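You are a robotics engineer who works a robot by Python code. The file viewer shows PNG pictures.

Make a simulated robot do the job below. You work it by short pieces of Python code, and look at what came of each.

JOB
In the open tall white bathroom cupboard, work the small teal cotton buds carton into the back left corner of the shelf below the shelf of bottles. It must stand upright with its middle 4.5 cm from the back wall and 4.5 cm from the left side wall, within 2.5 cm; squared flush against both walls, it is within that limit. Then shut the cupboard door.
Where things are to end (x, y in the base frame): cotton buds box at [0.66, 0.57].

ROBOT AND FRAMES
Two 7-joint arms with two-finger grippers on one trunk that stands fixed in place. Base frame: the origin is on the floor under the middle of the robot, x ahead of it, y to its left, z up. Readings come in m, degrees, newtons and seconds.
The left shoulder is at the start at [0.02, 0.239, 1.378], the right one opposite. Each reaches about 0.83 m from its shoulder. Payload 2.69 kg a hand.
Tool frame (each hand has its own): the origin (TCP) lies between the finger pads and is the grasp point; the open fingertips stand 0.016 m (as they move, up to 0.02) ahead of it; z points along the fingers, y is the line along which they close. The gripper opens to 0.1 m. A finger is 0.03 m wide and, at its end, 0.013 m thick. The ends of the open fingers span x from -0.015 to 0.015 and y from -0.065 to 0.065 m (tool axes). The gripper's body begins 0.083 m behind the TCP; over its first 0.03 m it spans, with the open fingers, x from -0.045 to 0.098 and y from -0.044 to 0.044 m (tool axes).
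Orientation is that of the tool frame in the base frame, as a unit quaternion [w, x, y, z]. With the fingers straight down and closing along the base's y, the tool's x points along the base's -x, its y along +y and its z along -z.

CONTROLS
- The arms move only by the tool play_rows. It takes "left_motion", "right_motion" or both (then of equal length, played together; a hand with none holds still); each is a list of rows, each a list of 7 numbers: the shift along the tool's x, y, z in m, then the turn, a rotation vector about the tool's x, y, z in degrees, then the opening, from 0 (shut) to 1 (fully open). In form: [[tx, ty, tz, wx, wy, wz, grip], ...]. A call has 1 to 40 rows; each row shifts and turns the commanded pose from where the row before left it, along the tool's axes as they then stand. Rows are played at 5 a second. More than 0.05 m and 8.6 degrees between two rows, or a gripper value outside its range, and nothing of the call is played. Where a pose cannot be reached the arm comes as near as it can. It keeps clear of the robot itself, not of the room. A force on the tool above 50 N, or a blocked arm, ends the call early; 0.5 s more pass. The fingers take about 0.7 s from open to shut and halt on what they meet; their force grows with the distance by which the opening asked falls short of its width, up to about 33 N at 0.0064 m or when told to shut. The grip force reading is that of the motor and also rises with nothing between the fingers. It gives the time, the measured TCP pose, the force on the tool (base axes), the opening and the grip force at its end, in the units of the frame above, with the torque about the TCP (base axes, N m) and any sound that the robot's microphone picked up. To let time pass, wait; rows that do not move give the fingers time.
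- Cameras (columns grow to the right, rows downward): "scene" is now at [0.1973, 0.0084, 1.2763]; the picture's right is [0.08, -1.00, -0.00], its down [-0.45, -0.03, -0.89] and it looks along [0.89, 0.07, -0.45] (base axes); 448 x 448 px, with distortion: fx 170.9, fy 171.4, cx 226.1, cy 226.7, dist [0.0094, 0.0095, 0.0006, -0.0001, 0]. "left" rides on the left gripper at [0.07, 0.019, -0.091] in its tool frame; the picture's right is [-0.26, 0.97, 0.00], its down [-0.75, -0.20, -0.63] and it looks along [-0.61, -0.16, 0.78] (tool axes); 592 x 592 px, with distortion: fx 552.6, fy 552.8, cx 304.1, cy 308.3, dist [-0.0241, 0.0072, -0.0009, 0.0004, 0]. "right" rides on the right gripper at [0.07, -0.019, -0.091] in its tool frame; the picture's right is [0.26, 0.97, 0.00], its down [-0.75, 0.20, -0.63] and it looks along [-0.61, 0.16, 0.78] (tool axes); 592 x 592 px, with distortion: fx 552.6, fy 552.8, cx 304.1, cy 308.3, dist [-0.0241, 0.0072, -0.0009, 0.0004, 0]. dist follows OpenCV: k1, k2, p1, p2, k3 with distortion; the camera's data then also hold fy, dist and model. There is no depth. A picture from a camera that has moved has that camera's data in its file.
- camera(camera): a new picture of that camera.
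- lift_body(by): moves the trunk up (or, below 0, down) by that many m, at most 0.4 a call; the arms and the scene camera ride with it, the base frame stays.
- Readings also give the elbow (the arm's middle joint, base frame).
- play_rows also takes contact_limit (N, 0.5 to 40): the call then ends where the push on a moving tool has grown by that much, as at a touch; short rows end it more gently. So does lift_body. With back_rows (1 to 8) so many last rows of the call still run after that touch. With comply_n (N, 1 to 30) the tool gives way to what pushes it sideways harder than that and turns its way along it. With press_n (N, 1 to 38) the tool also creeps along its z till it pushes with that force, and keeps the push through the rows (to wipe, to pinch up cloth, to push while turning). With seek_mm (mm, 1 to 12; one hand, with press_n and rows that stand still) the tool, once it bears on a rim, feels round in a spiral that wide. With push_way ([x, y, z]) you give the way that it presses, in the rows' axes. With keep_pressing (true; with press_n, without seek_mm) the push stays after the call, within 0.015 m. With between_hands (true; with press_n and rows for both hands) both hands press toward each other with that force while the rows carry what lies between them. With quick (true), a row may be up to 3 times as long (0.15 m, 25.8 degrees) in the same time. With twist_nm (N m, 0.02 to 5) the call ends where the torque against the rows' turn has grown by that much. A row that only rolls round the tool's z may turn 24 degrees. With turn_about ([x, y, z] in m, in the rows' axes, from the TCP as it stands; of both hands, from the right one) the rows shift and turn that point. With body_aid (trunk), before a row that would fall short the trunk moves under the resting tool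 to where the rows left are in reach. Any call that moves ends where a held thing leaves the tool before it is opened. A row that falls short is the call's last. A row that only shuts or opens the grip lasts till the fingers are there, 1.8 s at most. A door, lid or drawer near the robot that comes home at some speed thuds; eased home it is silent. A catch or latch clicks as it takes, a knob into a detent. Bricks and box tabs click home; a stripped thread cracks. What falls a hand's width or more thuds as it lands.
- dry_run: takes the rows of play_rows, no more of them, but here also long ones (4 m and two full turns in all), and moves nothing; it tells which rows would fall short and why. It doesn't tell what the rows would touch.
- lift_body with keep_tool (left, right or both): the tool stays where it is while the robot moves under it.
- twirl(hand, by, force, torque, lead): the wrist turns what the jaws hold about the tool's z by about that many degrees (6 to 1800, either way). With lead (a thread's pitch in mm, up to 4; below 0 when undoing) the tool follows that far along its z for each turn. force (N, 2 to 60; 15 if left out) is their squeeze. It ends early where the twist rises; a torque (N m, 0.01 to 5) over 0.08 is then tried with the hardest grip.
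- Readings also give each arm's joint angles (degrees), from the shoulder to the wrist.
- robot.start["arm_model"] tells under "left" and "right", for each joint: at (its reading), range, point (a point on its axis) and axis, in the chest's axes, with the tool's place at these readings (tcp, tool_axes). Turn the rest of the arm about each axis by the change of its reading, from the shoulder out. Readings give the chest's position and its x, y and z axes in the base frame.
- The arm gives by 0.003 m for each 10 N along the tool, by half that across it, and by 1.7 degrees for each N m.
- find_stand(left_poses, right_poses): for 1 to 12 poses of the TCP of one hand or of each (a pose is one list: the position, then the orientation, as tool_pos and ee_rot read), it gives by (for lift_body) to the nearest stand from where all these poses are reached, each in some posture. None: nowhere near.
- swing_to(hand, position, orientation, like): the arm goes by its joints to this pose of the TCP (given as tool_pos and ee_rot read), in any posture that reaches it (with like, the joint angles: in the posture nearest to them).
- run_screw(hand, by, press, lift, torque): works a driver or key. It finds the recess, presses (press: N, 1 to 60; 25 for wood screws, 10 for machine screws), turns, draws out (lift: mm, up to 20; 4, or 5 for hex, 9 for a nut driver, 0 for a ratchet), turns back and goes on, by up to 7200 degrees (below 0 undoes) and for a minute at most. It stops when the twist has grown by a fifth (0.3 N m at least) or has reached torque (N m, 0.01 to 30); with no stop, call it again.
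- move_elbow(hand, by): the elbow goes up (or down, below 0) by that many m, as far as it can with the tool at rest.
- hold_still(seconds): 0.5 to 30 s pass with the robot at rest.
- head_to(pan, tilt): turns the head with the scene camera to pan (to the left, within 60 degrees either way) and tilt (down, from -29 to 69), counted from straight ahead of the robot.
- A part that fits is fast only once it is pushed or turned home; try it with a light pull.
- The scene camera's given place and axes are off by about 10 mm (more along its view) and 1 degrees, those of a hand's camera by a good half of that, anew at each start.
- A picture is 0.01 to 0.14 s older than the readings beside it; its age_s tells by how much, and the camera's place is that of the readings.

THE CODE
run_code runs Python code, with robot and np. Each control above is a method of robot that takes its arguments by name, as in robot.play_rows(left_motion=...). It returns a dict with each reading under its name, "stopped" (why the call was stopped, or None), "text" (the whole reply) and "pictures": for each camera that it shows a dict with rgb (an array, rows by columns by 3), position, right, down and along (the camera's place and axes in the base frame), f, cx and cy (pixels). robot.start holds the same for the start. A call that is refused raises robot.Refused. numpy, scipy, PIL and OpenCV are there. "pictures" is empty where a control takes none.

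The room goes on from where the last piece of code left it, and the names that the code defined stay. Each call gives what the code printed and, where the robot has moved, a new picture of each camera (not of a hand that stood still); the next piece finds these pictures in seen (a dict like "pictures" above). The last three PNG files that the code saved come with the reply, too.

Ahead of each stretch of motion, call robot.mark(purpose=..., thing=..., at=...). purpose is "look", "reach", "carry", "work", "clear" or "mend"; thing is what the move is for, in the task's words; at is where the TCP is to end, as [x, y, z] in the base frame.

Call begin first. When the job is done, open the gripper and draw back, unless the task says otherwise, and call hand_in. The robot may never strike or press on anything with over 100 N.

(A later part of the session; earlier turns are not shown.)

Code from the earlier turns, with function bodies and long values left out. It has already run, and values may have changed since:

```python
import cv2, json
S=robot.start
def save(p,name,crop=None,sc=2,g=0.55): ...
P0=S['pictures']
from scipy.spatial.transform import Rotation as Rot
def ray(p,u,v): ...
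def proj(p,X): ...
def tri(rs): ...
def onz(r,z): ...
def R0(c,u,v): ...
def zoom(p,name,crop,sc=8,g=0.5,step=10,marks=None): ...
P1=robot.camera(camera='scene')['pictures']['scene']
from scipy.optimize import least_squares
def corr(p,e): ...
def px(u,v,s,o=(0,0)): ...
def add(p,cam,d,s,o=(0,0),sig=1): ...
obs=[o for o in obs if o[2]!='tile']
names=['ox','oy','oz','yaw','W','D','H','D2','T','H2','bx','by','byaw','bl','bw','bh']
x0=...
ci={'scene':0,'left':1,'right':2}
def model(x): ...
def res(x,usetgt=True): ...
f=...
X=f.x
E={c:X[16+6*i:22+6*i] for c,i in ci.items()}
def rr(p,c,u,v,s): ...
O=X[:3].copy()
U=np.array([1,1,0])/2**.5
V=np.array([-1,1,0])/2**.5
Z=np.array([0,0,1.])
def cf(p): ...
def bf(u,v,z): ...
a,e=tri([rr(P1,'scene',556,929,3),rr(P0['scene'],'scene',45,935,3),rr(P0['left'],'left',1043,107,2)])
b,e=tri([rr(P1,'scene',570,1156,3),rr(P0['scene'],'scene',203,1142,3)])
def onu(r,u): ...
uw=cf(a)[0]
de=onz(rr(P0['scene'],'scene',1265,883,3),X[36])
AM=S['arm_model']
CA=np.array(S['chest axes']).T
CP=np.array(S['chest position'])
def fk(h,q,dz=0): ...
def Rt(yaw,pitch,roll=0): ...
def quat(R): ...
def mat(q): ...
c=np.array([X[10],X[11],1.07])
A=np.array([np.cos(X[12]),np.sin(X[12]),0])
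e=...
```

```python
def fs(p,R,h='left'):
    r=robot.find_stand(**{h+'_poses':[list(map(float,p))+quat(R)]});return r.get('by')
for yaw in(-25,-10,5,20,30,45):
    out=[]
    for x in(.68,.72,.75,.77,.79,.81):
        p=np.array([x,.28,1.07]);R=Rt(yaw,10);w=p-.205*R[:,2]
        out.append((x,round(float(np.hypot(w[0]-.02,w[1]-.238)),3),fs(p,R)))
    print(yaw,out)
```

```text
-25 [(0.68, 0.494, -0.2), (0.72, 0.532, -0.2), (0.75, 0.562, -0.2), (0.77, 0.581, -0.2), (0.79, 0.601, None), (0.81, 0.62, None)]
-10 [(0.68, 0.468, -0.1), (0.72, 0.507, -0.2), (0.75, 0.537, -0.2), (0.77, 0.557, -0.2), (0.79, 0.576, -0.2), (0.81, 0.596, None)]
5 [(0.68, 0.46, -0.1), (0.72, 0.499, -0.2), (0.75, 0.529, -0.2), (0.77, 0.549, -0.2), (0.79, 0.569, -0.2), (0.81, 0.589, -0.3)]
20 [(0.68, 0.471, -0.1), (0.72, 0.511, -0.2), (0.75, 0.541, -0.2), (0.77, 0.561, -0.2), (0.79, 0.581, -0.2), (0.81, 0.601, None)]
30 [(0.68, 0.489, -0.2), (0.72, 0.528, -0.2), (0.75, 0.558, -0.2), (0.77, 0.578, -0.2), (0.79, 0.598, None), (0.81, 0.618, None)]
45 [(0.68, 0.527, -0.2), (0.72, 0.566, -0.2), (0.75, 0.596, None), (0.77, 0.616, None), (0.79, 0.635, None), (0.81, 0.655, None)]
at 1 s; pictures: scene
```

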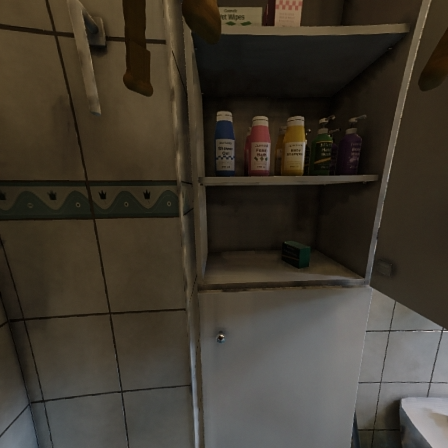

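```python
st=robot.camera(camera='scene');print([k for k in st])
last=r0=robot.hold_still(seconds=0.5) if 'left_tool_pos' not in st else st
def onerow(p0,R0_,p,R,g): return [*map(float,R0_.T@(np.array(p)-p0)),*map(float,np.degrees(Rot.from_matrix(R0_.T@R).as_rotvec())),g]
p0=np.array(last['left_tool_pos']);Ra=mat(last['left_ee_rot'])
for x in(.80,.82,.84,.86,.88):
    d=robot.dry_run(left_motion=[onerow(p0,Ra,[x,.24,1.378],Rt(0,0,180),1)]);print(x,d['text'])
```

```text
['stopped', 'text', 'taken', 'pictures']
0.8 every row is in reach
0.82 every row is in reach
0.84 every row is in reach
0.86 left hand would fall short: row 1 (row 1: the arm is stretched; short by 0.011 m and 2.0 degrees; no clear posture reaches the last pose from here; with body_aid the robot looks for a place from which the rows are in reach)
0.88 left hand would fall short: row 1 (row 1: the arm is stretched; short by 0.032 m and 5.0 degrees; no clear posture reaches the last pose from here; with body_aid the robot looks for a place from which the rows are in reach)
at 2 s; pictures: scene
```

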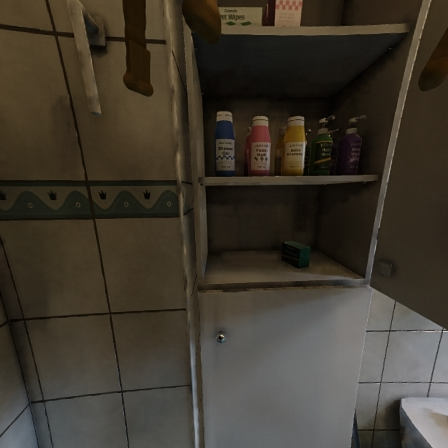

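```python
Pn=seen['scene'];print(last['text'])
mk=[]
for h in('left','right'):
    p=np.array(last[h+'_tool_pos']);R=mat(last[h+'_ee_rot']);P,R2=fk(h,last[h+'_joint angles'])
    print(h,P[-1],P[3])
    for s in(1,-1):
        t=p+R@[0,s*.057,.016];t2=P[-1]+R2@[0,s*.057,.016]
        print(s,'reading',proj(corr(Pn,E['scene']),t)*3+1,proj(Pn,t)*3+1,'model',proj(corr(Pn,E['scene']),t2)*3+1,proj(Pn,t2)*3+1)
print(AM.keys(),AM['left'].keys())
for z in(1.30,1.378,1.45):
  for y in(0.0,.24,.5):
    d=robot.dry_run(left_motion=[onerow(p0,Ra,[.9,y,z],Rt(np.degrees(np.arctan2(y-.238,.88)),np.degrees(np.arctan2(1.378-z,.88)),180),1)]);print(y,z,np.linalg.norm([.88,y-.238,z-1.378]),d['text'][50:110])
```

```text
time_s: 1.9
left_tool_pos: [0.2703, 0.2478, 1.4339]
left_ee_rot: [0.001, 0.0, 1.0, 0.004]
left_wrist_force: [-0.3, -0.6, 0.1]
left_mean force: [0.18, -0.32, 0.02]
left_wrist_torque: [-0.04, 0.0, -0.01]
left_opening: 0.1
left_grasp_force: 0.0
left_joint angles: [159.7, 57.1, 66.5, 123.5, 138.6, 101.8, -116.3]
left_elbow: [0.1018, 0.4957, 1.5569]
right_tool_pos: [0.4305, 0.0019, 1.4092]
right_ee_rot: [-0.001, -0.001, 1.0, -0.002]
right_wrist_force: [-0.5, 0.3, 0.0]
right_mean force: [0.02, -0.01, 0.04]
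right_wrist_torque: [-0.02, 0.02, 0.0]
right_opening: 0.1002
right_grasp_force: 0.1
right_joint angles: [155.5, -6.3, 38.5, 79.7, -11.5, -76.9, 40.3]
right_elbow: [0.1736, -0.1867, 1.6577]
trunk travel left (down, up): [-0.605, 0.085]
chest position: [0.0235, -0.0009, 1.3772]
chest axes: [[0.9999, -0.0002, -0.0172], [0.0002, 1.0, -0.0001], [0.0172, 0.0001, 0.9999]]
head pan, tilt: [41.9, 12.1]
left [0.2468 0.2464 1.4375] [0.0997 0.4938 1.5592]
1 reading [[416.6223 267.6047]] [[388.7804 248.5591]] model [[346.4597 223.9351]] [[312.2552 200.9387]]
-1 reading [[607.2503  86.4334]] [[572.9032  49.6871]] model [[522.676  -24.9744]] [[474.7924 -79.0231]]
right [ 0.4068 -0.0006  1.4162] [ 0.1729 -0.1862  1.6579]
1 reading [[1300.1267  250.524 ]] [[1300.3526  230.008 ]] model [[1346.1555  172.4196]] [[1349.3296  145.0995]]
-1 reading [[4258.5209 -834.4523]] [[ 4782.682  -1105.0739]] model [[ 8335.5569 -2817.4667]] [[10498.2694 -3929.9851]]
dict_keys(['left', 'right']) dict_keys(['at', 'range', 'point', 'axis', 'slides', 'tcp', 'tool_axes'])
0.0 1.3 0.9149469930001409 is stretched; short by 0.095 m and 12.0 degrees; no clear po
0.24 1.3 0.8834523190302915 is stretched; short by 0.059 m and 8.0 degrees; no clear pos
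0.5 1.3 0.9214814159818959 is stretched; short by 0.099 m and 12.0 degrees; no clear po
0.0 1.378 0.9116161472900751 is stretched; short by 0.092 m and 12.0 degrees; no clear po
0.24 1.378 0.880002272724338 is stretched; short by 0.055 m and 8.0 degrees; no clear pos
0.5 1.378 0.918174275396561 is stretched; short by 0.096 m and 13.0 degrees; no clear po
0.0 1.45 0.9144550289653396 is stretched; short by 0.094 m and 13.0 degrees; no clear po
0.24 1.45 0.882942806754775 is stretched; short by 0.058 m and 8.0 degrees; no clear pos
0.5 1.45 0.9209929424268136 is stretched; short by 0.102 m and 15.0 degrees; no clear po
at 2 s; pictures: scene
```

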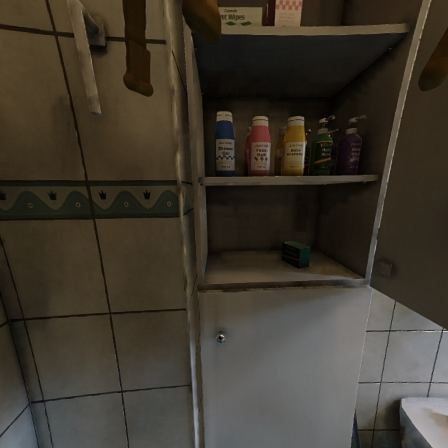

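```python
LO,HI=np.array(AM['left']['range']).T
def ik(h,p,R,q0,dz,w3=None,fkf=None):
    fkf=fkf or fk
    def f(q):
        P,Rq=fkf(h,q,dz)
        r=[*((P[-1]-p)*1000),*(np.degrees(Rot.from_matrix(R.T@Rq).as_rotvec())*5),*((q-q0)*.01)]
        if w3 is not None: r.append((q[2]-w3)*.2)
        return r
    s=least_squares(f,np.clip(q0,LO+1,HI-1),bounds=(LO,HI));return s.x,np.linalg.norm(s.fun[:6])
boxes={'pillar':([-.339,.046,0],[.1,.6,2.5]),'lwall':([-.276,0,0],[.02,.018,2.2]),'rwall':([-.276,-.519,0],[.02,-.5,2.2]),'back':([0,-.5,0],[.02,0,2.2]),'low':([-.295,-.52,0],[0,.018,1.026]),'shelf':([-.263,-.5,1.32],[0,0,1.5]),'holder':([-.41,.14,1.42],[-.339,.2,1.7]),'farwall':([-1.5,.467,0],[0,.6,2.5])}
def clear(P,R,rad=(.055,.05)):
    out={}
    segs=[(P[1],P[3],rad[0],'up'),(P[3],P[4],rad[0],'el'),(P[4],P[5],rad[1],'fore'),(P[5],P[7]-.085*R[:,2],.045,'hand'),(P[7]+R@[.07,.019,-.1],P[7]+R@[.07,.019,-.12],.03,'cam'),(P[7]+R@[0,.055,.005],P[7]+R@[0,-.055,.005],.013,'fing')]
    for a,b,r_,n in segs:
        pts=cf(a+np.linspace(0,1,12)[:,None]*(b-a))
        for k,(lo,hi) in boxes.items():
            out[n+'-'+k]=float(np.linalg.norm(np.maximum(0,np.maximum(np.array(lo)-pts,pts-np.array(hi))),axis=1).min()-r_)
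    return [(k,round(v,3)) for k,v in sorted(out.items(),key=lambda t:t[1])[:3]]
dz=-.22
way=[([.63,.225,1.125],Rt(18,18)),([.74,.235,1.078],Rt(33,15)),([.785,.265,1.065],Rt(33,15)),([.745,.325,1.065],Rt(45,15)),([.65,.46,1.08],Rt(55,15)),([.647,.55,1.065],Rt(55,15)),([.58,.44,1.09],Rt(55,15))]
qs=np.array(last['left_joint angles'])
for seed in([130,0,0,90,145,40,35],[130,0,0,90,-35,40,-145],[130,0,0,90,35,-40,145],[130,0,0,90,-145,40,-35],[130,0,0,90,145,-40,35]):
    q=np.array(seed,float);print('seed',seed)
    for i,(p,R) in enumerate(way):
        q,e=ik('left',np.array(p),R,q,dz,w3=10);P,Rq=fk('left',q,dz);print(np.round(q),round(e,1),clear(P,Rq))
        if i==0:q1=q
    for t in np.linspace(0,1,6):
        P,Rq=fk('left',qs+(q1-qs)*t,dz);print('   sw',P[-1],Rq[:,2],clear(P,Rq)[0])
```

```text
seed [130, 0, 0, 90, 145, 40, 35]
[143.  -3.  10. 103.  45.  41. 148.] 0.0 [('fing-low', 0.084), ('hand-low', 0.107), ('cam-shelf', 0.125)]
[116.  -7.  10.  61.  71.  47. 123.] 0.0 [('hand-low', 0.03), ('fing-low', 0.038), ('fing-rwall', 0.094)]
[104.  -5.  10.  38.  78.  42. 108.] 0.0 [('hand-low', 0.016), ('fing-low', 0.025), ('fore-low', 0.066)]
[109.  -1.  10.  49.  76.  52. 115.] 0.0 [('hand-low', 0.016), ('fing-low', 0.025), ('fore-low', 0.06)]
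[124.  16.  10.  78.  61.  60. 129.] 0.0 [('hand-low', 0.031), ('fing-low', 0.04), ('fing-lwall', 0.048)]
[121.  26.  10.  72.  52.  54. 127.] 0.0 [('el-pillar', -0.017), ('fore-pillar', -0.014), ('fing-lwall', -0.013)]
[134.  18.  10.  99.  57.  68. 138.] 0.0 [('fing-lwall', 0.012), ('hand-low', 0.041), ('hand-lwall', 0.05)]
   sw [0.2468 0.2464 1.2175] [ 0.0184  0.0077 -0.9998] ('el-holder', 0.048)
   sw [0.3487 0.2415 1.1835] [ 0.2075  0.1786 -0.9618] ('el-holder', 0.044)
   sw [0.442  0.2528 1.1563] [ 0.4148  0.367  -0.8326] ('el-holder', 0.051)
   sw [0.5225 0.2616 1.1432] [ 0.6197  0.4752 -0.6246] ('up-holder', 0.073)
   sw [0.5864 0.2524 1.1373] [ 0.7945  0.4412 -0.4172] ('fing-low', 0.082)
   sw [0.63  0.225 1.125] [ 0.9045  0.2939 -0.309 ] ('fing-low', 0.084)
seed [130, 0, 0, 90, -35, 40, -145]
[ 143.  -23.   -9.  104.   26.   27. -172.] 12.9 [('fing-low', 0.083), ('hand-low', 0.104), ('cam-shelf', 0.12)]
[ 118.  -23.  -27.   74.   40.   18. -172.] 70.8 [('hand-low', 0.027), ('fing-low', 0.03), ('fore-low', 0.088)]
[ 102.  -23.  -52.   54.   55.    3. -172.] 59.7 [('hand-low', 0.017), ('fing-low', 0.021), ('fore-low', 0.054)]
[ 107.  -23.  -47.   68.   56.    9. -172.] 75.2 [('hand-low', 0.015), ('fing-low', 0.017), ('fore-low', 0.05)]
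[ 110.  -23.  -54.   84.   61.    9. -172.] 34.7 [('hand-low', 0.029), ('fing-lwall', 0.031), ('fing-low', 0.035)]
[  98.  -16.  -69.   74.   69.    1. -172.] 5.4 [('fing-lwall', -0.013), ('hand-lwall', 0.015), ('hand-low', 0.016)]
[ 126.  -23.  -36.  104.   52.   25. -172.] 30.7 [('fing-lwall', -0.003), ('hand-lwall', 0.027), ('hand-low', 0.037)]
   sw [0.2468 0.2464 1.2175] [ 0.0184  0.0077 -0.9998] ('el-holder', 0.048)
   sw [0.3652 0.2433 1.1711] [ 0.2405  0.2528 -0.9371] ('el-holder', 0.049)
   sw [0.4683 0.2625 1.1414] [ 0.489   0.4765 -0.7307] ('el-holder', 0.069)
   sw [0.5501 0.2701 1.1349] [ 0.7203  0.521  -0.4579] ('fing-low', 0.069)
   sw [0.6047 0.2532 1.1323] [ 0.8748  0.3851 -0.2938] ('fing-low', 0.054)
   sw [0.6293 0.2312 1.1245] [ 0.9146  0.2577 -0.3116] ('fing-low', 0.083)
seed [130, 0, 0, 90, 35, -40, 145]
[143.  -4.  10. 103.  45.  41. 149.] 0.0 [('fing-low', 0.084), ('hand-low', 0.107), ('cam-shelf', 0.125)]
[116.  -7.  10.  61.  71.  47. 123.] 0.0 [('hand-low', 0.03), ('fing-low', 0.038), ('fing-rwall', 0.094)]
[104.  -5.  10.  38.  78.  42. 108.] 0.0 [('hand-low', 0.016), ('fing-low', 0.025), ('fore-low', 0.066)]
[109.  -1.  10.  49.  76.  52. 115.] 0.0 [('hand-low', 0.016), ('fing-low', 0.025), ('fore-low', 0.06)]
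[124.  16.  10.  78.  61.  60. 129.] 0.0 [('hand-low', 0.031), ('fing-low', 0.04), ('fing-lwall', 0.048)]
[121.  26.  10.  72.  52.  54. 127.] 0.0 [('el-pillar', -0.017), ('fore-pillar', -0.014), ('fing-lwall', -0.013)]
[134.  18.  10.  99.  57.  68. 138.] 0.0 [('fing-lwall', 0.012), ('hand-low', 0.041), ('hand-lwall', 0.05)]
   sw [0.2468 0.2464 1.2175] [ 0.0184  0.0077 -0.9998] ('el-holder', 0.048)
   sw [0.3489 0.2412 1.1832] [ 0.2075  0.1798 -0.9616] ('el-holder', 0.044)
   sw [0.4424 0.2526 1.1558] [ 0.4155  0.3691 -0.8313] ('el-holder', 0.051)
   sw [0.5229 0.2615 1.1427] [ 0.6209  0.4769 -0.6222] ('up-holder', 0.074)
   sw [0.5867 0.2523 1.137 ] [ 0.7956  0.4414 -0.415 ] ('fing-low', 0.081)
   sw [0.63  0.225 1.125] [ 0.9045  0.2939 -0.309 ] ('fing-low', 0.084)
seed [130, 0, 0, 90, -145, 40, -35]
[ 143.   -4.   10.  103. -135.  -41.  -31.] 0.0 [('fing-low', 0.084), ('hand-low', 0.107), ('cam-shelf', 0.125)]
[ 116.   -7.   10.   61. -109.  -47.  -57.] 0.0 [('hand-low', 0.03), ('fing-low', 0.038), ('fing-rwall', 0.094)]
[ 104.   -5.   10.   38. -103.  -42.  -72.] 0.0 [('hand-low', 0.016), ('fing-low', 0.025), ('fore-low', 0.066)]
[ 109.   -1.   10.   49. -104.  -52.  -65.] 0.0 [('hand-low', 0.016), ('fing-low', 0.025), ('fore-low', 0.06)]
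[ 124.   16.   10.   78. -119.  -60.  -51.] 0.0 [('hand-low', 0.031), ('fing-low', 0.04), ('fing-lwall', 0.048)]
[ 121.   26.   10.   72. -128.  -54.  -53.] 0.0 [('el-pillar', -0.017), ('fore-pillar', -0.014), ('fing-lwall', -0.013)]
[ 134.   18.   10.   99. -123.  -68.  -42.] 0.0 [('fing-lwall', 0.012), ('hand-low', 0.041), ('hand-lwall', 0.05)]
   sw [0.2468 0.2464 1.2175] [ 0.0184  0.0077 -0.9998] ('el-holder', 0.048)
   sw [0.4652 0.2397 1.2556] [ 0.7746  0.1728 -0.6084] ('el-holder', 0.044)
   sw [0.5587 0.1394 1.3197] [ 0.9827 -0.1826 -0.0319] ('el-holder', 0.051)
   sw [0.5435 0.0342 1.2118] [ 0.7213 -0.6311 -0.2854] ('up-holder', 0.074)
   sw [0.5495 0.1239 1.0647] [ 0.6141 -0.1846 -0.7673] ('up-holder', 0.12)
   sw [0.63  0.225 1.125] [ 0.9045  0.2939 -0.309 ] ('fing-low', 0.084)
seed [130, 0, 0, 90, 145, -40, 35]
[144. -23. -18. 100. 164. -17.  48.] 56.8 [('cam-shelf', 0.082), ('fing-low', 0.096), ('hand-low', 0.115)]
[116.  -8.  10.  61.  72.  47. 123.] 0.0 [('hand-low', 0.03), ('fing-low', 0.038), ('fing-rwall', 0.094)]
[104.  -5.  10.  38.  78.  42. 108.] 0.0 [('hand-low', 0.016), ('fing-low', 0.025), ('fore-low', 0.066)]
[109.  -1.  10.  49.  76.  52. 115.] 0.0 [('hand-low', 0.016), ('fing-low', 0.025), ('fore-low', 0.06)]
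[124.  16.  10.  78.  61.  60. 129.] 0.0 [('hand-low', 0.031), ('fing-low', 0.04), ('fing-lwall', 0.048)]
[121.  26.  10.  72.  52.  54. 127.] 0.0 [('el-pillar', -0.017), ('fore-pillar', -0.014), ('fing-lwall', -0.013)]
[134.  18.  10.  99.  57.  68. 138.] 0.0 [('fing-lwall', 0.012), ('hand-low', 0.041), ('hand-lwall', 0.05)]
   sw [0.2468 0.2464 1.2175] [ 0.0184  0.0077 -0.9998] ('el-holder', 0.048)
   sw [0.3047 0.1722 1.1579] [-0.0881 -0.1218 -0.9886] ('el-holder', 0.047)
   sw [0.3781 0.1452 1.086 ] [-0.0067 -0.1702 -0.9854] ('el-holder', 0.067)
   sw [0.4669 0.1735 1.0335] [ 0.2465 -0.0796 -0.9659] ('fing-low', 0.098)
   sw [0.5609 0.2291 1.0449] [ 0.5869  0.0991 -0.8036] ('fing-low', 0.017)
   sw [0.6391 0.2465 1.1393] [ 0.89    0.1654 -0.4249] ('cam-shelf', 0.082)
at 2 s; pictures: none, as the robot has not moved
```

```python
for p,R in [([.66,.215,1.115],Rt(26,18)),([.785,.265,1.065],Rt(33,15)),([.67,.43,1.075],Rt(57,15)),(bf(-.07,-.055,1.065),Rt(57,15)),(bf(-.07,-.06,1.065),Rt(63,15)),(bf(-.15,-.075,1.08),Rt(57,15))]:
    print(p)
    for w in(10,0,-10,-20,-30):
        q,e=ik('left',np.array(p),R,np.array([121,10,w,72,52,54,127.]),dz,w3=w);P,Rq=fk('left',q,dz);print('  ',np.round(q),round(e,1),cf(P[3]),[c_ for c_ in clear(P,Rq) if 'fing' not in c_[0] and 'low' not in c_[0]])
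```

```text
[0.66, 0.215, 1.115]
   [136.  -8.  10.  91.  63.  43. 138.] 0.0 [-0.599  -0.0346  1.3682] [('cam-shelf', 0.122)]
   [137. -18.   0.  91.  67.  34. 145.] 0.0 [-0.6398 -0.0602  1.3631] [('cam-shelf', 0.122)]
   [137. -23.  -5.  91.  68.  29. 149.] 0.0 [-0.6603 -0.0734  1.3557] [('cam-shelf', 0.122)]
   [137. -23.  -5.  91.  68.  29. 149.] 0.1 [-0.6603 -0.0734  1.3557] [('cam-shelf', 0.122)]
   [137. -23.  -5.  91.  68.  29. 149.] 0.2 [-0.6603 -0.0734  1.3557] [('cam-shelf', 0.122)]
[0.785, 0.265, 1.065]
   [104.  -5.  10.  38.  77.  42. 108.] 0.0 [-0.5292 -0.0749  1.2089] []
   [105.  -8.   0.  38.  87.  39. 109.] 0.0 [-0.5398 -0.083   1.2097] []
   [104. -11. -10.  38.  97.  35. 109.] 0.0 [-0.5503 -0.0909  1.2081] []
   [104. -14. -20.  38. 107.  32. 108.] 0.0 [-0.5603 -0.0982  1.2042] []
   [102. -17. -30.  38. 119.  29. 105.] 0.0 [-0.5696 -0.1048  1.1982] []
[0.67, 0.43, 1.075]
   [120.  10.  10.  69.  69.  61. 126.] 0.0 [-0.4904  0.0016  1.2896] []
   [120.   3.   0.  69.  77.  54. 128.] 0.0 [-0.511  -0.0215  1.2937] []
   [120.  -3. -10.  69.  86.  47. 129.] 0.0 [-0.5322 -0.0446  1.2914] []
   [118.  -9. -20.  69.  96.  40. 129.] 0.0 [-0.5525 -0.0663  1.283 ] []
   [115. -15. -30.  69. 106.  34. 127.] 0.0 [-0.5708 -0.0853  1.2693] []
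[0.6488 0.5447 1.065 ]
   [120.  25.  10.  70.  55.  55. 126.] 0.0 [-0.4488  0.0736  1.2804] [('el-pillar', -0.009), ('fore-pillar', -0.004)]
   [121.  18.   0.  70.  62.  49. 131.] 0.0 [-0.4634  0.047   1.2886] [('el-pillar', 0.013)]
   [120.  12. -10.  70.  69.  43. 135.] 0.0 [-0.4795  0.0188  1.2904] []
   [118.   5. -20.  70.  76.  36. 138.] 0.0 [-0.496  -0.0092  1.2852] []
   [116.  -1. -30.  70.  83.  29. 141.] 0.0 [-0.5118 -0.035   1.2735] []
[0.6523 0.5411 1.065 ]
   [117.  21.  10.  64.  64.  59. 122.] 0.0 [-0.4526  0.0504  1.2674] [('el-pillar', 0.01), ('fore-pillar', 0.015)]
   [117.  15.   0.  64.  72.  53. 125.] 0.0 [-0.4663  0.0276  1.2733] []
   [117.   9. -10.  64.  81.  47. 127.] 0.0 [-0.481   0.0037  1.2739] []
   [115.   4. -20.  64.  90.  40. 128.] 0.0 [-0.4959 -0.0196  1.2688] []
   [113.  -2. -30.  64. 100.  34. 127.] 0.0 [-0.5101 -0.041   1.2583] []
[0.6064 0.474  1.08  ]
   [129.  20.  10.  89.  57.  65. 134.] 0.0 [-0.4767  0.068   1.3276] [('el-pillar', 0.035)]
   [130.  11.   0.  89.  63.  57. 139.] 0.0 [-0.5022  0.0328  1.3384] []
   [129.   2. -10.  89.  69.  48. 144.] 0.0 [-0.5298 -0.0043  1.3388] []
   [127.  -6. -20.  89.  75.  39. 148.] 0.0 [-0.5567 -0.0395  1.3286] []
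   [123. -14. -30.  89.  81.  30. 152.] 0.0 [-0.5805 -0.0699  1.3099] []
at 2 s; pictures: none, as the robot has not moved
```

```python
robot.mark(purpose="look",thing="cupboard door",at=list(last['right_tool_pos']))
last=robot.head_to(pan=-52,tilt=10)
P2=robot.camera(camera='scene')['pictures']['scene']
print({a:b for a,b in P2.items() if a!='rgb'})
save(P2,'s.png',sc=3)
```

```text
{'position': array([ 0.1675, -0.0773,  1.3063]), 'right': array([-0.7181, -0.6959,  0.0124]), 'down': array([-0.1384,  0.1253, -0.9824]), 'along': array([ 0.6821, -0.7071, -0.1863]), 'f': 170.9, 'cx': 226.1, 'cy': 226.7, 'fy': 171.4, 'dist': array([ 0.0094,  0.0095,  0.0006, -0.0001,  0.    ]), 'model': 'radial', 'age_s': 0.045}
at 4 s; pictures: scene, s.png
```

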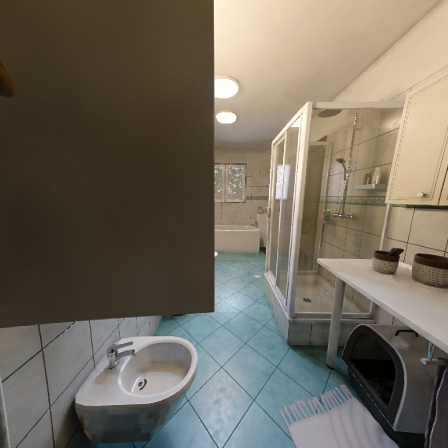

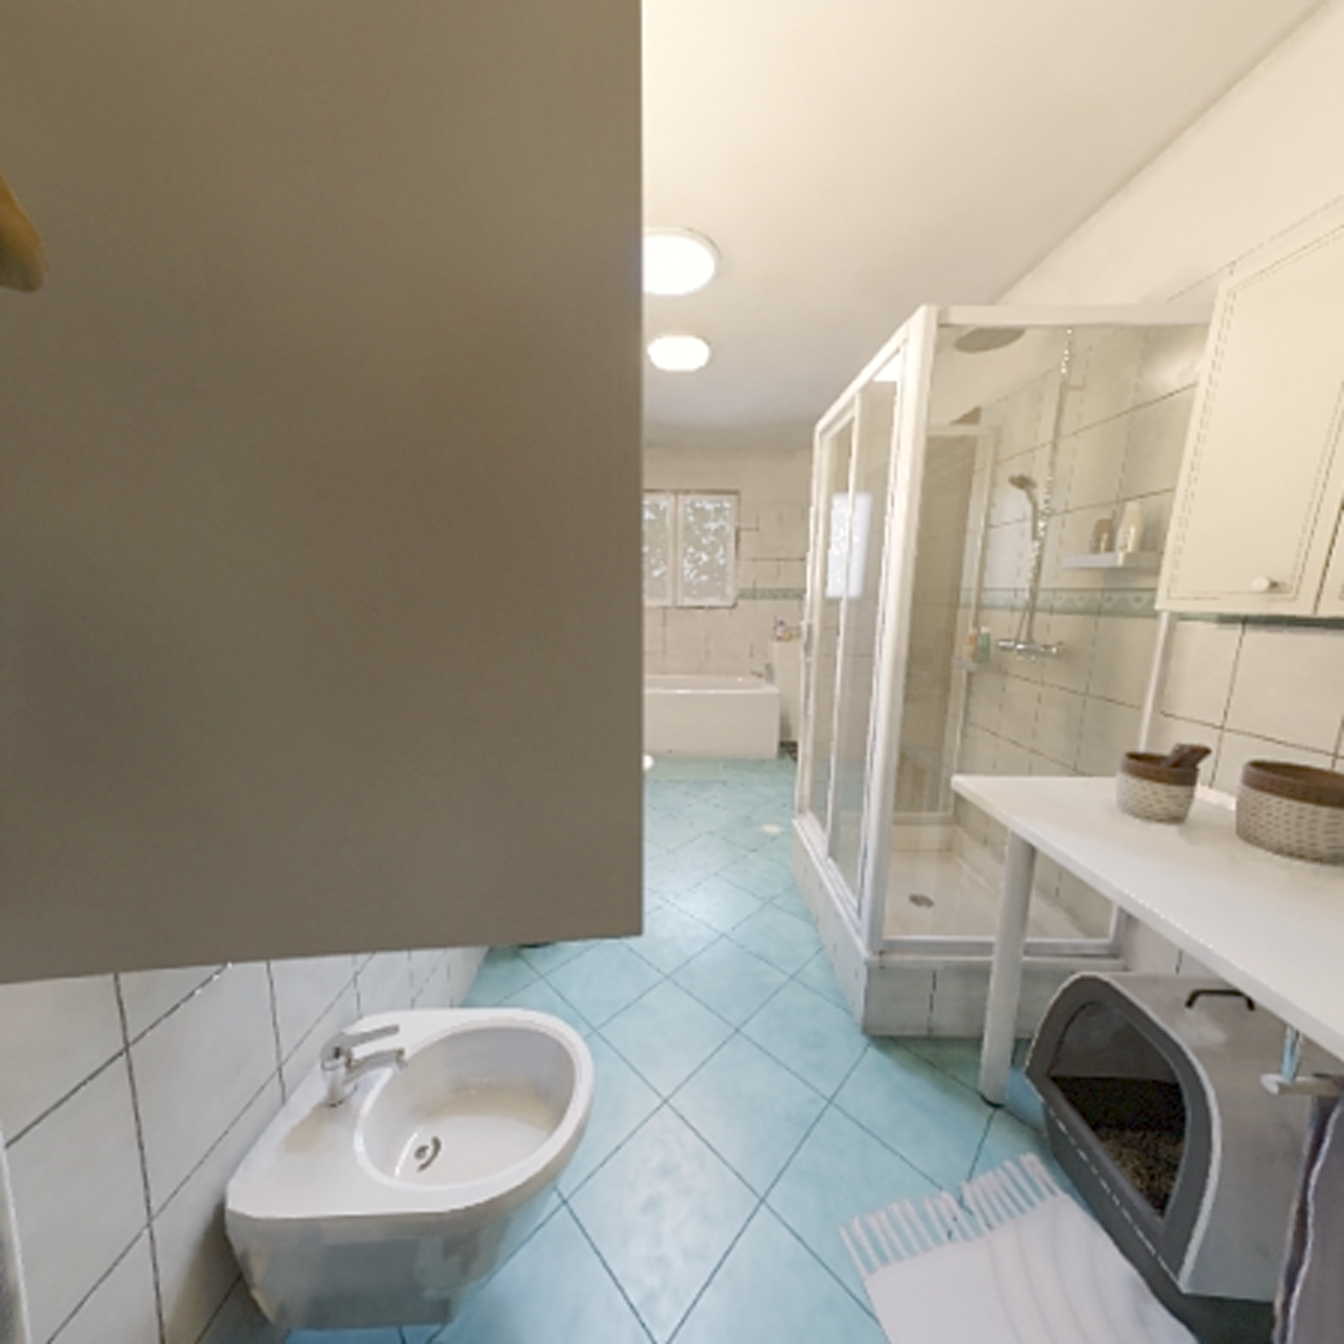

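```python
print(tri([rr(P2,'scene',642,935,3),rr(P0['scene'],'scene',1265,883,3)]),onz(rr(P2,'scene',642,935,3),1.013))
from scipy.interpolate import PchipInterpolator,CubicSpline
def pose(h,r=None):
    r=r or last;return np.array(r[h+'_tool_pos']),mat(r[h+'_ee_rot'])
def path(h,wps,g0,step=.03,ang=6,n=None,ease=True,start=None):
    p0,R0_=start or pose(h)
    Ps=np.array([p0]+[w[0] for w in wps],float);Rs=[R0_]+[w[1] for w in wps];G=[g0]+[w[2] for w in wps]
    Q=[Rot.from_matrix(R).as_quat() for R in Rs]
    for i in range(1,len(Q)):
        if Q[i]@Q[i-1]<0:Q[i]=-Q[i]
    L=[max(np.linalg.norm(Ps[i+1]-Ps[i])/step,np.degrees(Rot.from_matrix(Rs[i].T@Rs[i+1]).magnitude())/ang,.05) for i in range(len(wps))]
    s=np.r_[0,np.cumsum(L)];n=n or int(np.ceil(s[-1]))+(2 if ease else 0)
    w=np.ones(n)
    if ease and n>=5: w[[0,-1]]=.35;w[[1,-2]]=.7
    t=np.cumsum(w)/w.sum()*s[-1]
    fp=PchipInterpolator(s,Ps);fq=PchipInterpolator(s,np.array(Q))
    rows=[];p,R=p0,R0_;tr=[]
    for ti in t:
        p2=fp(ti);R2=Rot.from_quat(fq(ti)).as_matrix();rows.append(onerow(p,R,p2,R2,float(np.clip(np.interp(ti,s,G),0,1))));p,R=p2,R2;tr.append((p,R))
    path.tr=tr
    return rows
def show(r,h):
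    print('stopped',r['stopped'],'t',r['time_s'],'chest',r['chest position'])
    for k in r:
        if k.startswith(h) or 'sound' in k or 'hear' in k: print(' ',k,r[k])
    print('  cf tcp',cf(r[h+'_tool_pos']),'cf elbow',cf(r[h+'_elbow']))
rowsR=path('right',[([.36,-.17,1.41],Rt(5,85,180),.6),([.335,-.34,1.41],Rt(18,75,180),.2),([.37,-.45,1.41],Rt(33,64,180),0),([.45,-.475,1.41],Rt(48,52,180),0)],1,step=.04)
print(len(rowsR),robot.dry_run(right_motion=rowsR)['text'])
Hp=bf(-.294,-.518,0);print(Hp)
def dpt(th,r,off,z): t=np.radians(th);return Hp+r*np.array([np.cos(t),np.sin(t),0])+off*np.array([-np.sin(t),np.cos(t),0])+z*Z
q=np.array(last['right_joint angles'])
for p,R in path.tr[::3]+[path.tr[-1]]+[(dpt(th,r_,.02,1.44),Rt(y,20,180)) for th,r_,y in[(234,.47,80),(215,.46,82),(200,.44,80),(180,.42,72),(160,.42,60),(135,.42,50)]]:
    q,e=ik('right',p,R,q,0);P,_=fk('right',q);print(p,np.round(q),round(e,1),P[3],P[5])
```

```text
(array([ 0.4608, -0.3293,  1.0195]), [0.0003, 0.0003]) [ 0.4678 -0.3353  1.013 ]
18 every row is in reach
[0.8178 0.0589 0.    ]
[ 0.4239 -0.0099  1.4093] [153.  -6.  37.  77. -12. -78.  38.] 0.0 [ 0.1876 -0.1892  1.6499] [ 0.4237 -0.0091  1.6142]
[ 0.3801 -0.1035  1.4099] [164.   8.  33. 100. -17. -70.  34.] 0.0 [ 0.1304 -0.2685  1.6806] [ 0.371  -0.1035  1.6146]
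[ 0.351  -0.2124  1.41  ] [170.  32.  34. 114. -37. -72.  35.] 0.0 [ 0.0928 -0.3987  1.6502] [ 0.3266 -0.2157  1.6134]
[ 0.3353 -0.3258  1.41  ] [170.  65.  43. 119. -59. -91.  27.] 0.0 [ 0.0677 -0.5241  1.5249] [ 0.288  -0.34    1.6089]
[ 0.36   -0.4367  1.41  ] [170.  83.  46. 106. -69. -98.  -4.] 0.0 [ 0.0508 -0.557   1.4348] [ 0.2887 -0.4777  1.5977]
[ 0.4198 -0.472   1.41  ] [160.  79.  46.  88. -60. -87. -33.] 0.0 [ 0.0675 -0.5521  1.4482] [ 0.3362 -0.5509  1.5796]
[ 0.45  -0.475  1.41 ] [152.  74.  47.  79. -52. -83. -44.] 0.0 [ 0.0875 -0.5444  1.464 ] [ 0.3656 -0.5687  1.5715]
[ 0.5577 -0.3331  1.44  ] [112.  50.  72.  46. -10. -89. -80.] 0.0 [ 0.235  -0.4684  1.4568] [ 0.5243 -0.5227  1.5102]
[ 0.4525 -0.2213  1.44  ] [122.  67.  72.  96. -16. -61. -65.] 0.0 [ 0.1548 -0.5246  1.4516] [ 0.4257 -0.412   1.5102]
[ 0.4112 -0.1104  1.44  ] [127.  62.  69. 114. -20. -38. -53.] 0.0 [ 0.1674 -0.5101  1.4775] [ 0.3778 -0.3     1.5102]
[0.3978 0.0389 1.44  ] [140.  35.  58. 121. -13.  -4. -43.] 0.0 [ 0.2111 -0.406   1.5792] [ 0.3383 -0.1442  1.5102]
[0.4163 0.1837 1.44  ] [148.   2.  56. 107.   5.  13. -33.] 0.0 [ 0.207  -0.2268  1.6415] [0.32   0.017  1.5102]
[0.5067 0.3417 1.44  ] [ 113.  -23.   85.   53.   68.   33. -128.] 0.0 [ 0.2827 -0.0869  1.4887] [0.3829 0.1942 1.5101]
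at 4 s; pictures: scene
```

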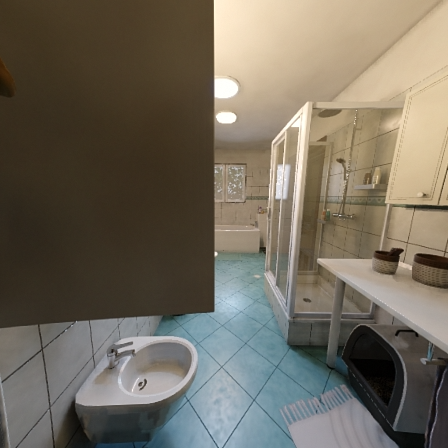

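```python
rowsR=path('right',[([.37,-.17,1.40],Rt(5,82,180),.6),([.345,-.34,1.39],Rt(18,72,180),.2),([.375,-.445,1.39],Rt(33,62,180),.05),([.45,-.47,1.39],Rt(48,52,180),.05)],1,step=.04)
d=robot.dry_run(right_motion=rowsR);print(d['text'],np.abs(np.array(rowsR)).max(0))
robot.mark(purpose="reach",thing="cupboard door",at=[.45,-.47,1.39])
last=robot.play_rows(right_motion=rowsR);show(last,'right')
P,R=fk('right',last['right_joint angles']);p,Rr=pose('right');print(P[-1],p-P[-1],Rr.T@(p-P[-1]),np.degrees(Rot.from_matrix(Rr@R.T).as_rotvec()),P[3])
```

```text
every row is in reach [0.0151 0.0399 0.0074 2.6821 3.4401 4.7912 0.9698]
stopped None t 8.5 chest [0.0233, -0.0011, 1.377]
  right_tool_pos [0.4478, -0.47, 1.3915]
  right_ee_rot [0.3, -0.384, 0.863, 0.131]
  right_wrist_force [-0.1, -0.4, 1.0]
  right_wrist_torque [0.0, 0.01, 0.01]
  right_opening 0.004
  right_grasp_force 0.1
  right_joint angles [146.4, 82.8, 60.0, 87.6, -59.3, -85.9, -38.9]
  right_elbow [0.0701, -0.559, 1.4224]
  right joints allow a turn about the tool's z of [210.0, -130.0]
  cf tcp [-0.9296 -0.6304  1.3915] cf elbow [-1.2596 -0.4262  1.4224]
[ 0.4238 -0.4722  1.3992] [ 0.024   0.0022 -0.0077] [-0.0091 -0.0163  0.0171] [-0.0599  1.0183 -0.042 ] [ 0.0684 -0.5565  1.4243]
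at 9 s; pictures: scene, right
```

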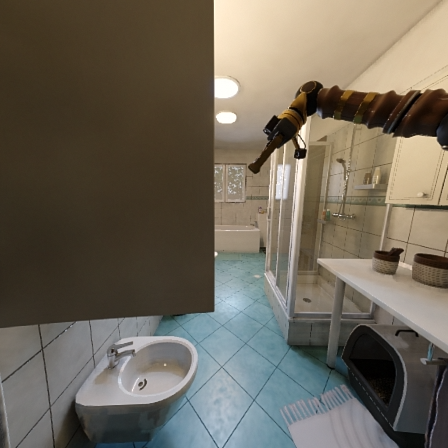

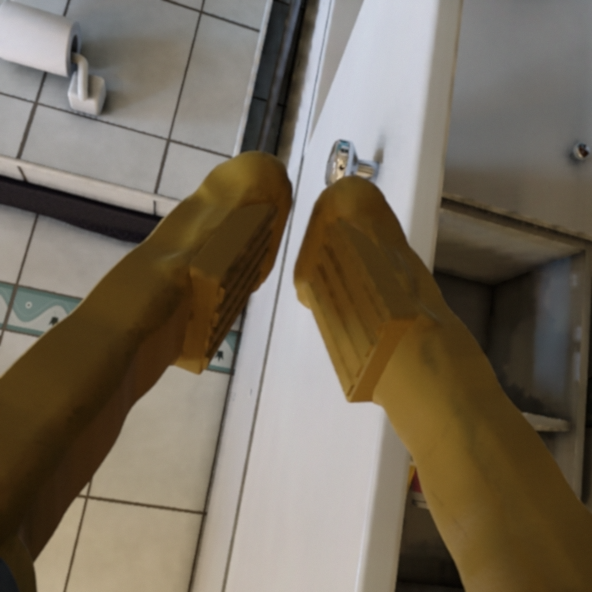

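```python
P3=dict(seen)
Rb=Rot.from_euler('y',1.0,degrees=True).as_matrix()
def fk2(h,q,dz=0):
    P,R=fk(h,q,dz);return P@Rb.T,Rb@R
o,d=rr(P3['right'],'right',378,170,1);n=np.array([np.cos(np.radians(320)),np.sin(np.radians(320)),0]);k=o+d*((Hp-o)@n)/(d@n);print('knob',k,np.linalg.norm((k-Hp)[:2]))
for t in(.25,.3,.35):print(o+d*t)
p,R=pose('right');pc=corr(P3['scene'],E['scene'])
mk=proj(pc,[p+R@[x,0,z] for x in(-.045,0,.098) for z in(0.016,-.083,-.113,-.15,-.205)])
zoom(P3['scene'],'s.png',(235,70,355,190),sc=9,g=.5,marks=mk)
print(R.T@(pc['position']-p))
```

```text
knob [ 0.5211 -0.2947  1.2641] 0.4616450289789314
[ 0.4872 -0.3621  1.3045]
[ 0.507  -0.3228  1.2809]
[ 0.5268 -0.2834  1.2573]
[-0.0355  0.4758  0.1336]
at 9 s; pictures: s.png
```

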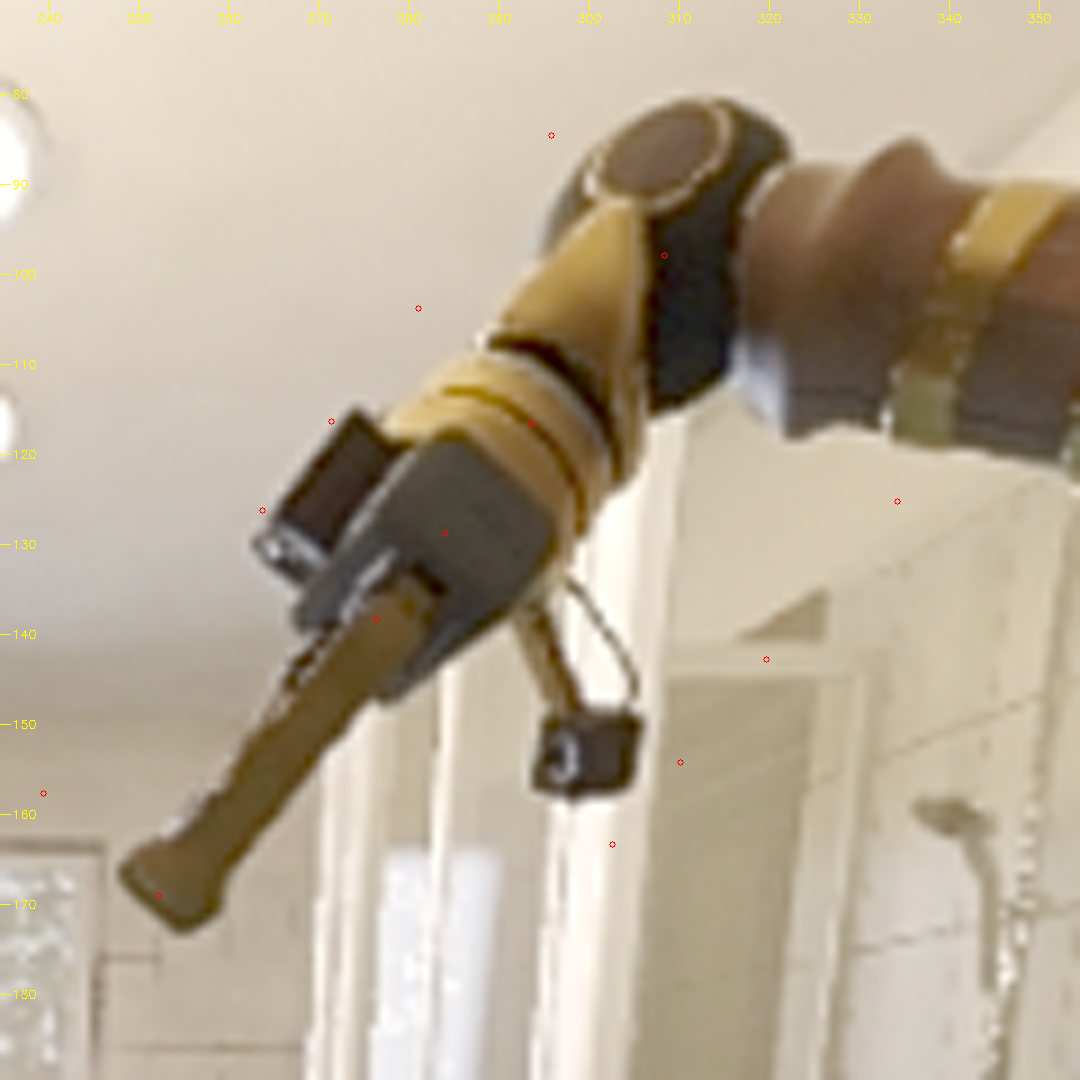

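```python
pg=np.array([.655,.22,1.115])
robot.mark(purpose="reach",thing="cotton buds carton",at=list(pg))
last=robot.head_to(pan=24,tilt=0)
last=robot.lift_body(by=-.23);show(last,'left');show(last,'right')
dz=last['chest position'][2]-CP[2]
q1,e=ik('left',pg,Rt(25,18),np.array([137,-18,-3,92,66,31,148.]),dz,w3=0,fkf=fk2);print(q1,e)
qs=np.array(last['left_joint angles'])
for t in np.linspace(0,1,11):
    P,Rq=fk2('left',qs+(q1-qs)*t,dz);print('   sw',P[-1],Rq[:,2],clear(P,Rq))
```

```text
stopped None t 13.6 chest [0.0186, 0.0001, 1.1474]
  left_tool_pos [0.2717, 0.2465, 1.2051]
  left_ee_rot [0.001, 0.0, 1.0, 0.004]
  left_wrist_force [-0.7, -0.4, -0.2]
  left_wrist_torque [0.0, 0.0, -0.02]
  left_opening 0.1
  left_grasp_force 0.0
  left_joint angles [159.3, 56.7, 66.4, 122.7, 138.3, 101.8, -116.7]
  left_elbow [0.0997, 0.4934, 1.3288]
  cf tcp [-0.5475  0.0008  1.2051] cf elbow [-0.4945  0.297   1.3288]
stopped None t 13.6 chest [0.0186, 0.0001, 1.1474]
  right_tool_pos [0.4483, -0.4707, 1.1621]
  right_ee_rot [0.299, -0.385, 0.863, 0.132]
  right_wrist_force [-0.5, 0.1, -1.0]
  right_wrist_torque [0.0, -0.03, 0.02]
  right_opening 0.004
  right_grasp_force 0.0
  right_joint angles [143.6, 82.1, 62.7, 86.6, -59.2, -86.0, -39.1]
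  right_elbow [0.0769, -0.5559, 1.1964]
  cf tcp [-0.9298 -0.6312  1.1621] cf elbow [-1.2526 -0.4288  1.1964]
[143.4034 -18.9283   0.0004  98.3101  61.1582  32.5767 151.8679] 0.0007486649822963698
   sw [0.2718 0.2461 1.2043] [ 0.0001  0.0066 -1.    ] [('el-holder', 0.037), ('fore-holder', 0.042), ('up-holder', 0.083)]
   sw [0.3218 0.2344 1.1834] [ 0.0644  0.0844 -0.9944] [('el-holder', 0.034), ('fore-holder', 0.039), ('up-holder', 0.054)]
   sw [0.3705 0.2304 1.1603] [ 0.1422  0.18   -0.9733] [('el-holder', 0.036), ('up-holder', 0.039), ('fore-holder', 0.045)]
   sw [0.4172 0.233  1.1385] [ 0.231   0.2842 -0.9305] [('el-holder', 0.041), ('up-holder', 0.042), ('fore-holder', 0.066)]
   sw [0.4615 0.2399 1.1206] [ 0.328   0.3847 -0.8628] [('up-holder', 0.052), ('el-holder', 0.052), ('fore-holder', 0.095)]
   sw [0.503  0.2482 1.1085] [ 0.4305  0.4681 -0.7718] [('up-holder', 0.074), ('el-holder', 0.074), ('fing-low', 0.101)]
   sw [0.5415 0.2545 1.1025] [ 0.5344  0.5224 -0.6644] [('fing-low', 0.075), ('up-holder', 0.105), ('el-holder', 0.105)]
   sw [0.5766 0.2561 1.102 ] [ 0.635   0.5403 -0.5521] [('fing-low', 0.051), ('hand-low', 0.114), ('up-holder', 0.142)]
   sw [0.6077 0.251  1.1052] [ 0.7266  0.521  -0.4479] [('fing-low', 0.044), ('hand-low', 0.101), ('cam-shelf', 0.144)]
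   sw [0.6341 0.2388 1.1101] [ 0.8036  0.4706 -0.3643] [('fing-low', 0.057), ('hand-low', 0.094), ('cam-shelf', 0.13)]
   sw [0.655 0.22  1.115] [ 0.8619  0.4019 -0.309 ] [('fing-low', 0.074), ('hand-low', 0.093), ('cam-shelf', 0.122)]
at 14 s; pictures: scene, right, left
```

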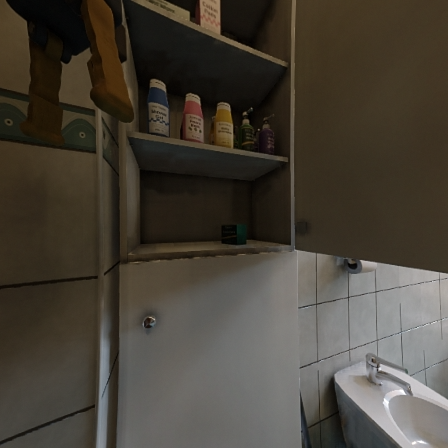

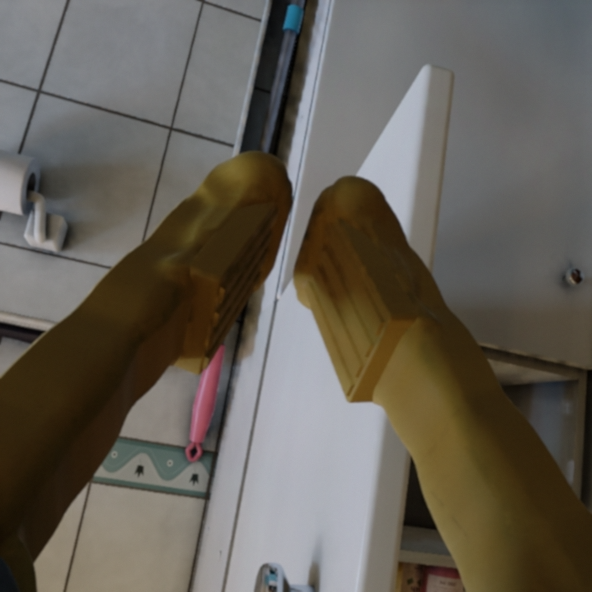

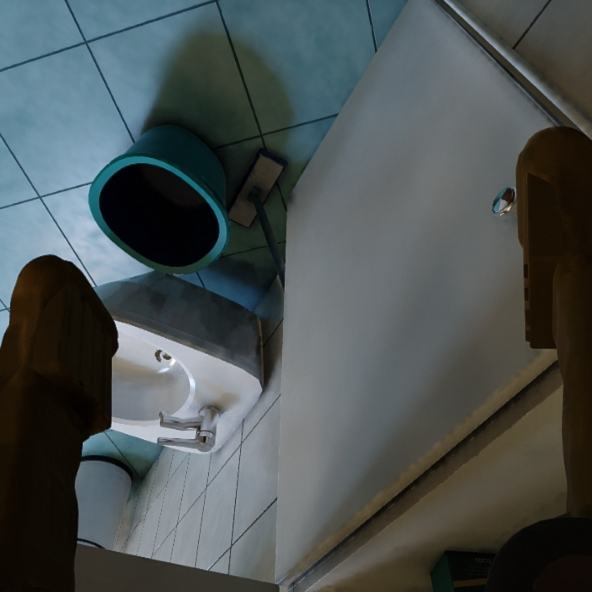

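```python
P4=dict(seen)
pg=np.array([.66,.22,1.112]);Rg=Rt(26,15)
q1,e=ik('left',pg,Rg,q1,dz,w3=0,fkf=fk2);print(q1,e)
cl=[clear(*fk2('left',qs+(q1-qs)*t,dz))[0] for t in np.linspace(0,1,15)];print(cl)
assert min(c_[1] for c_ in cl)>.03
robot.mark(purpose="reach",thing="cotton buds carton",at=list(pg))
last=robot.swing_to(hand='left',position=list(pg),orientation=quat(Rg),like=list(map(float,q1)));show(last,'left')
```

```text
[141.2578 -19.4422  -0.0045  97.2634  60.0645  36.7088 153.8604] 0.0002380979401863153
[('el-holder', 0.037), ('el-holder', 0.034), ('el-holder', 0.034), ('el-holder', 0.036), ('el-holder', 0.039), ('el-holder', 0.045), ('up-holder', 0.056), ('up-holder', 0.073), ('fing-low', 0.076), ('fing-low', 0.056), ('fing-low', 0.04), ('fing-low', 0.036), ('fing-low', 0.045), ('fing-low', 0.058), ('fing-low', 0.072)]
stopped None t 19.4 chest [0.0186, 0.0001, 1.1471]
  left_tool_pos [0.6594, 0.2215, 1.1116]
  left_ee_rot [-0.14, 0.774, 0.178, 0.592]
  left_wrist_force [0.9, 0.2, -0.2]
  left_wrist_torque [0.0, 0.03, 0.0]
  left_opening 0.1
  left_grasp_force 0.2
  left_joint angles [140.5, -10.1, 9.0, 97.0, 58.5, 45.2, 145.0]
  left_elbow [0.2439, 0.1776, 1.3717]
  cf tcp [-0.291  -0.291   1.1116] cf elbow [-0.6159 -0.0283  1.3717]
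at 19 s; pictures: scene, left
```

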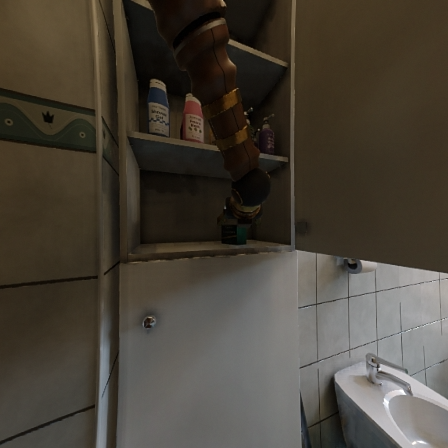

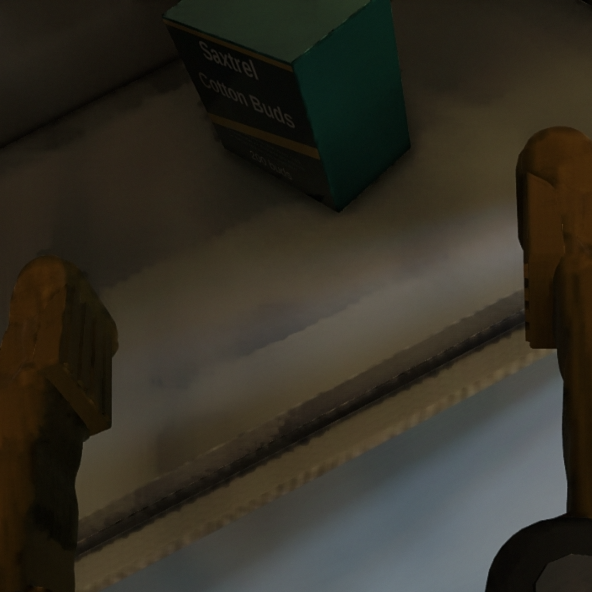

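```python
P5=dict(seen);M=model(X);keys=['tnr','tfr','tnl','tfl','bnr','bfr','bnl']
mk=proj(corr(P5['left'],E['left']),[M[k] for k in keys]);print(mk)
zoom(P5['left'],'l.png',(140,0,440,240),sc=4,step=20,g=.55,marks=mk)
mk=proj(corr(P4['scene'],E['scene']),[M[k] for k in M])
zoom(P4['scene'],'s.png',(100,125,310,275),sc=6,step=20,g=.55,marks=mk)
```

```text
[[305.0152  82.0244]
 [397.7668   7.2082]
 [173.0327  30.1442]
 [253.1301 -27.5551]
 [348.313  224.5582]
 [418.7847 159.656 ]
 [233.9964 158.0153]]
at 19 s; pictures: l.png, s.png
```

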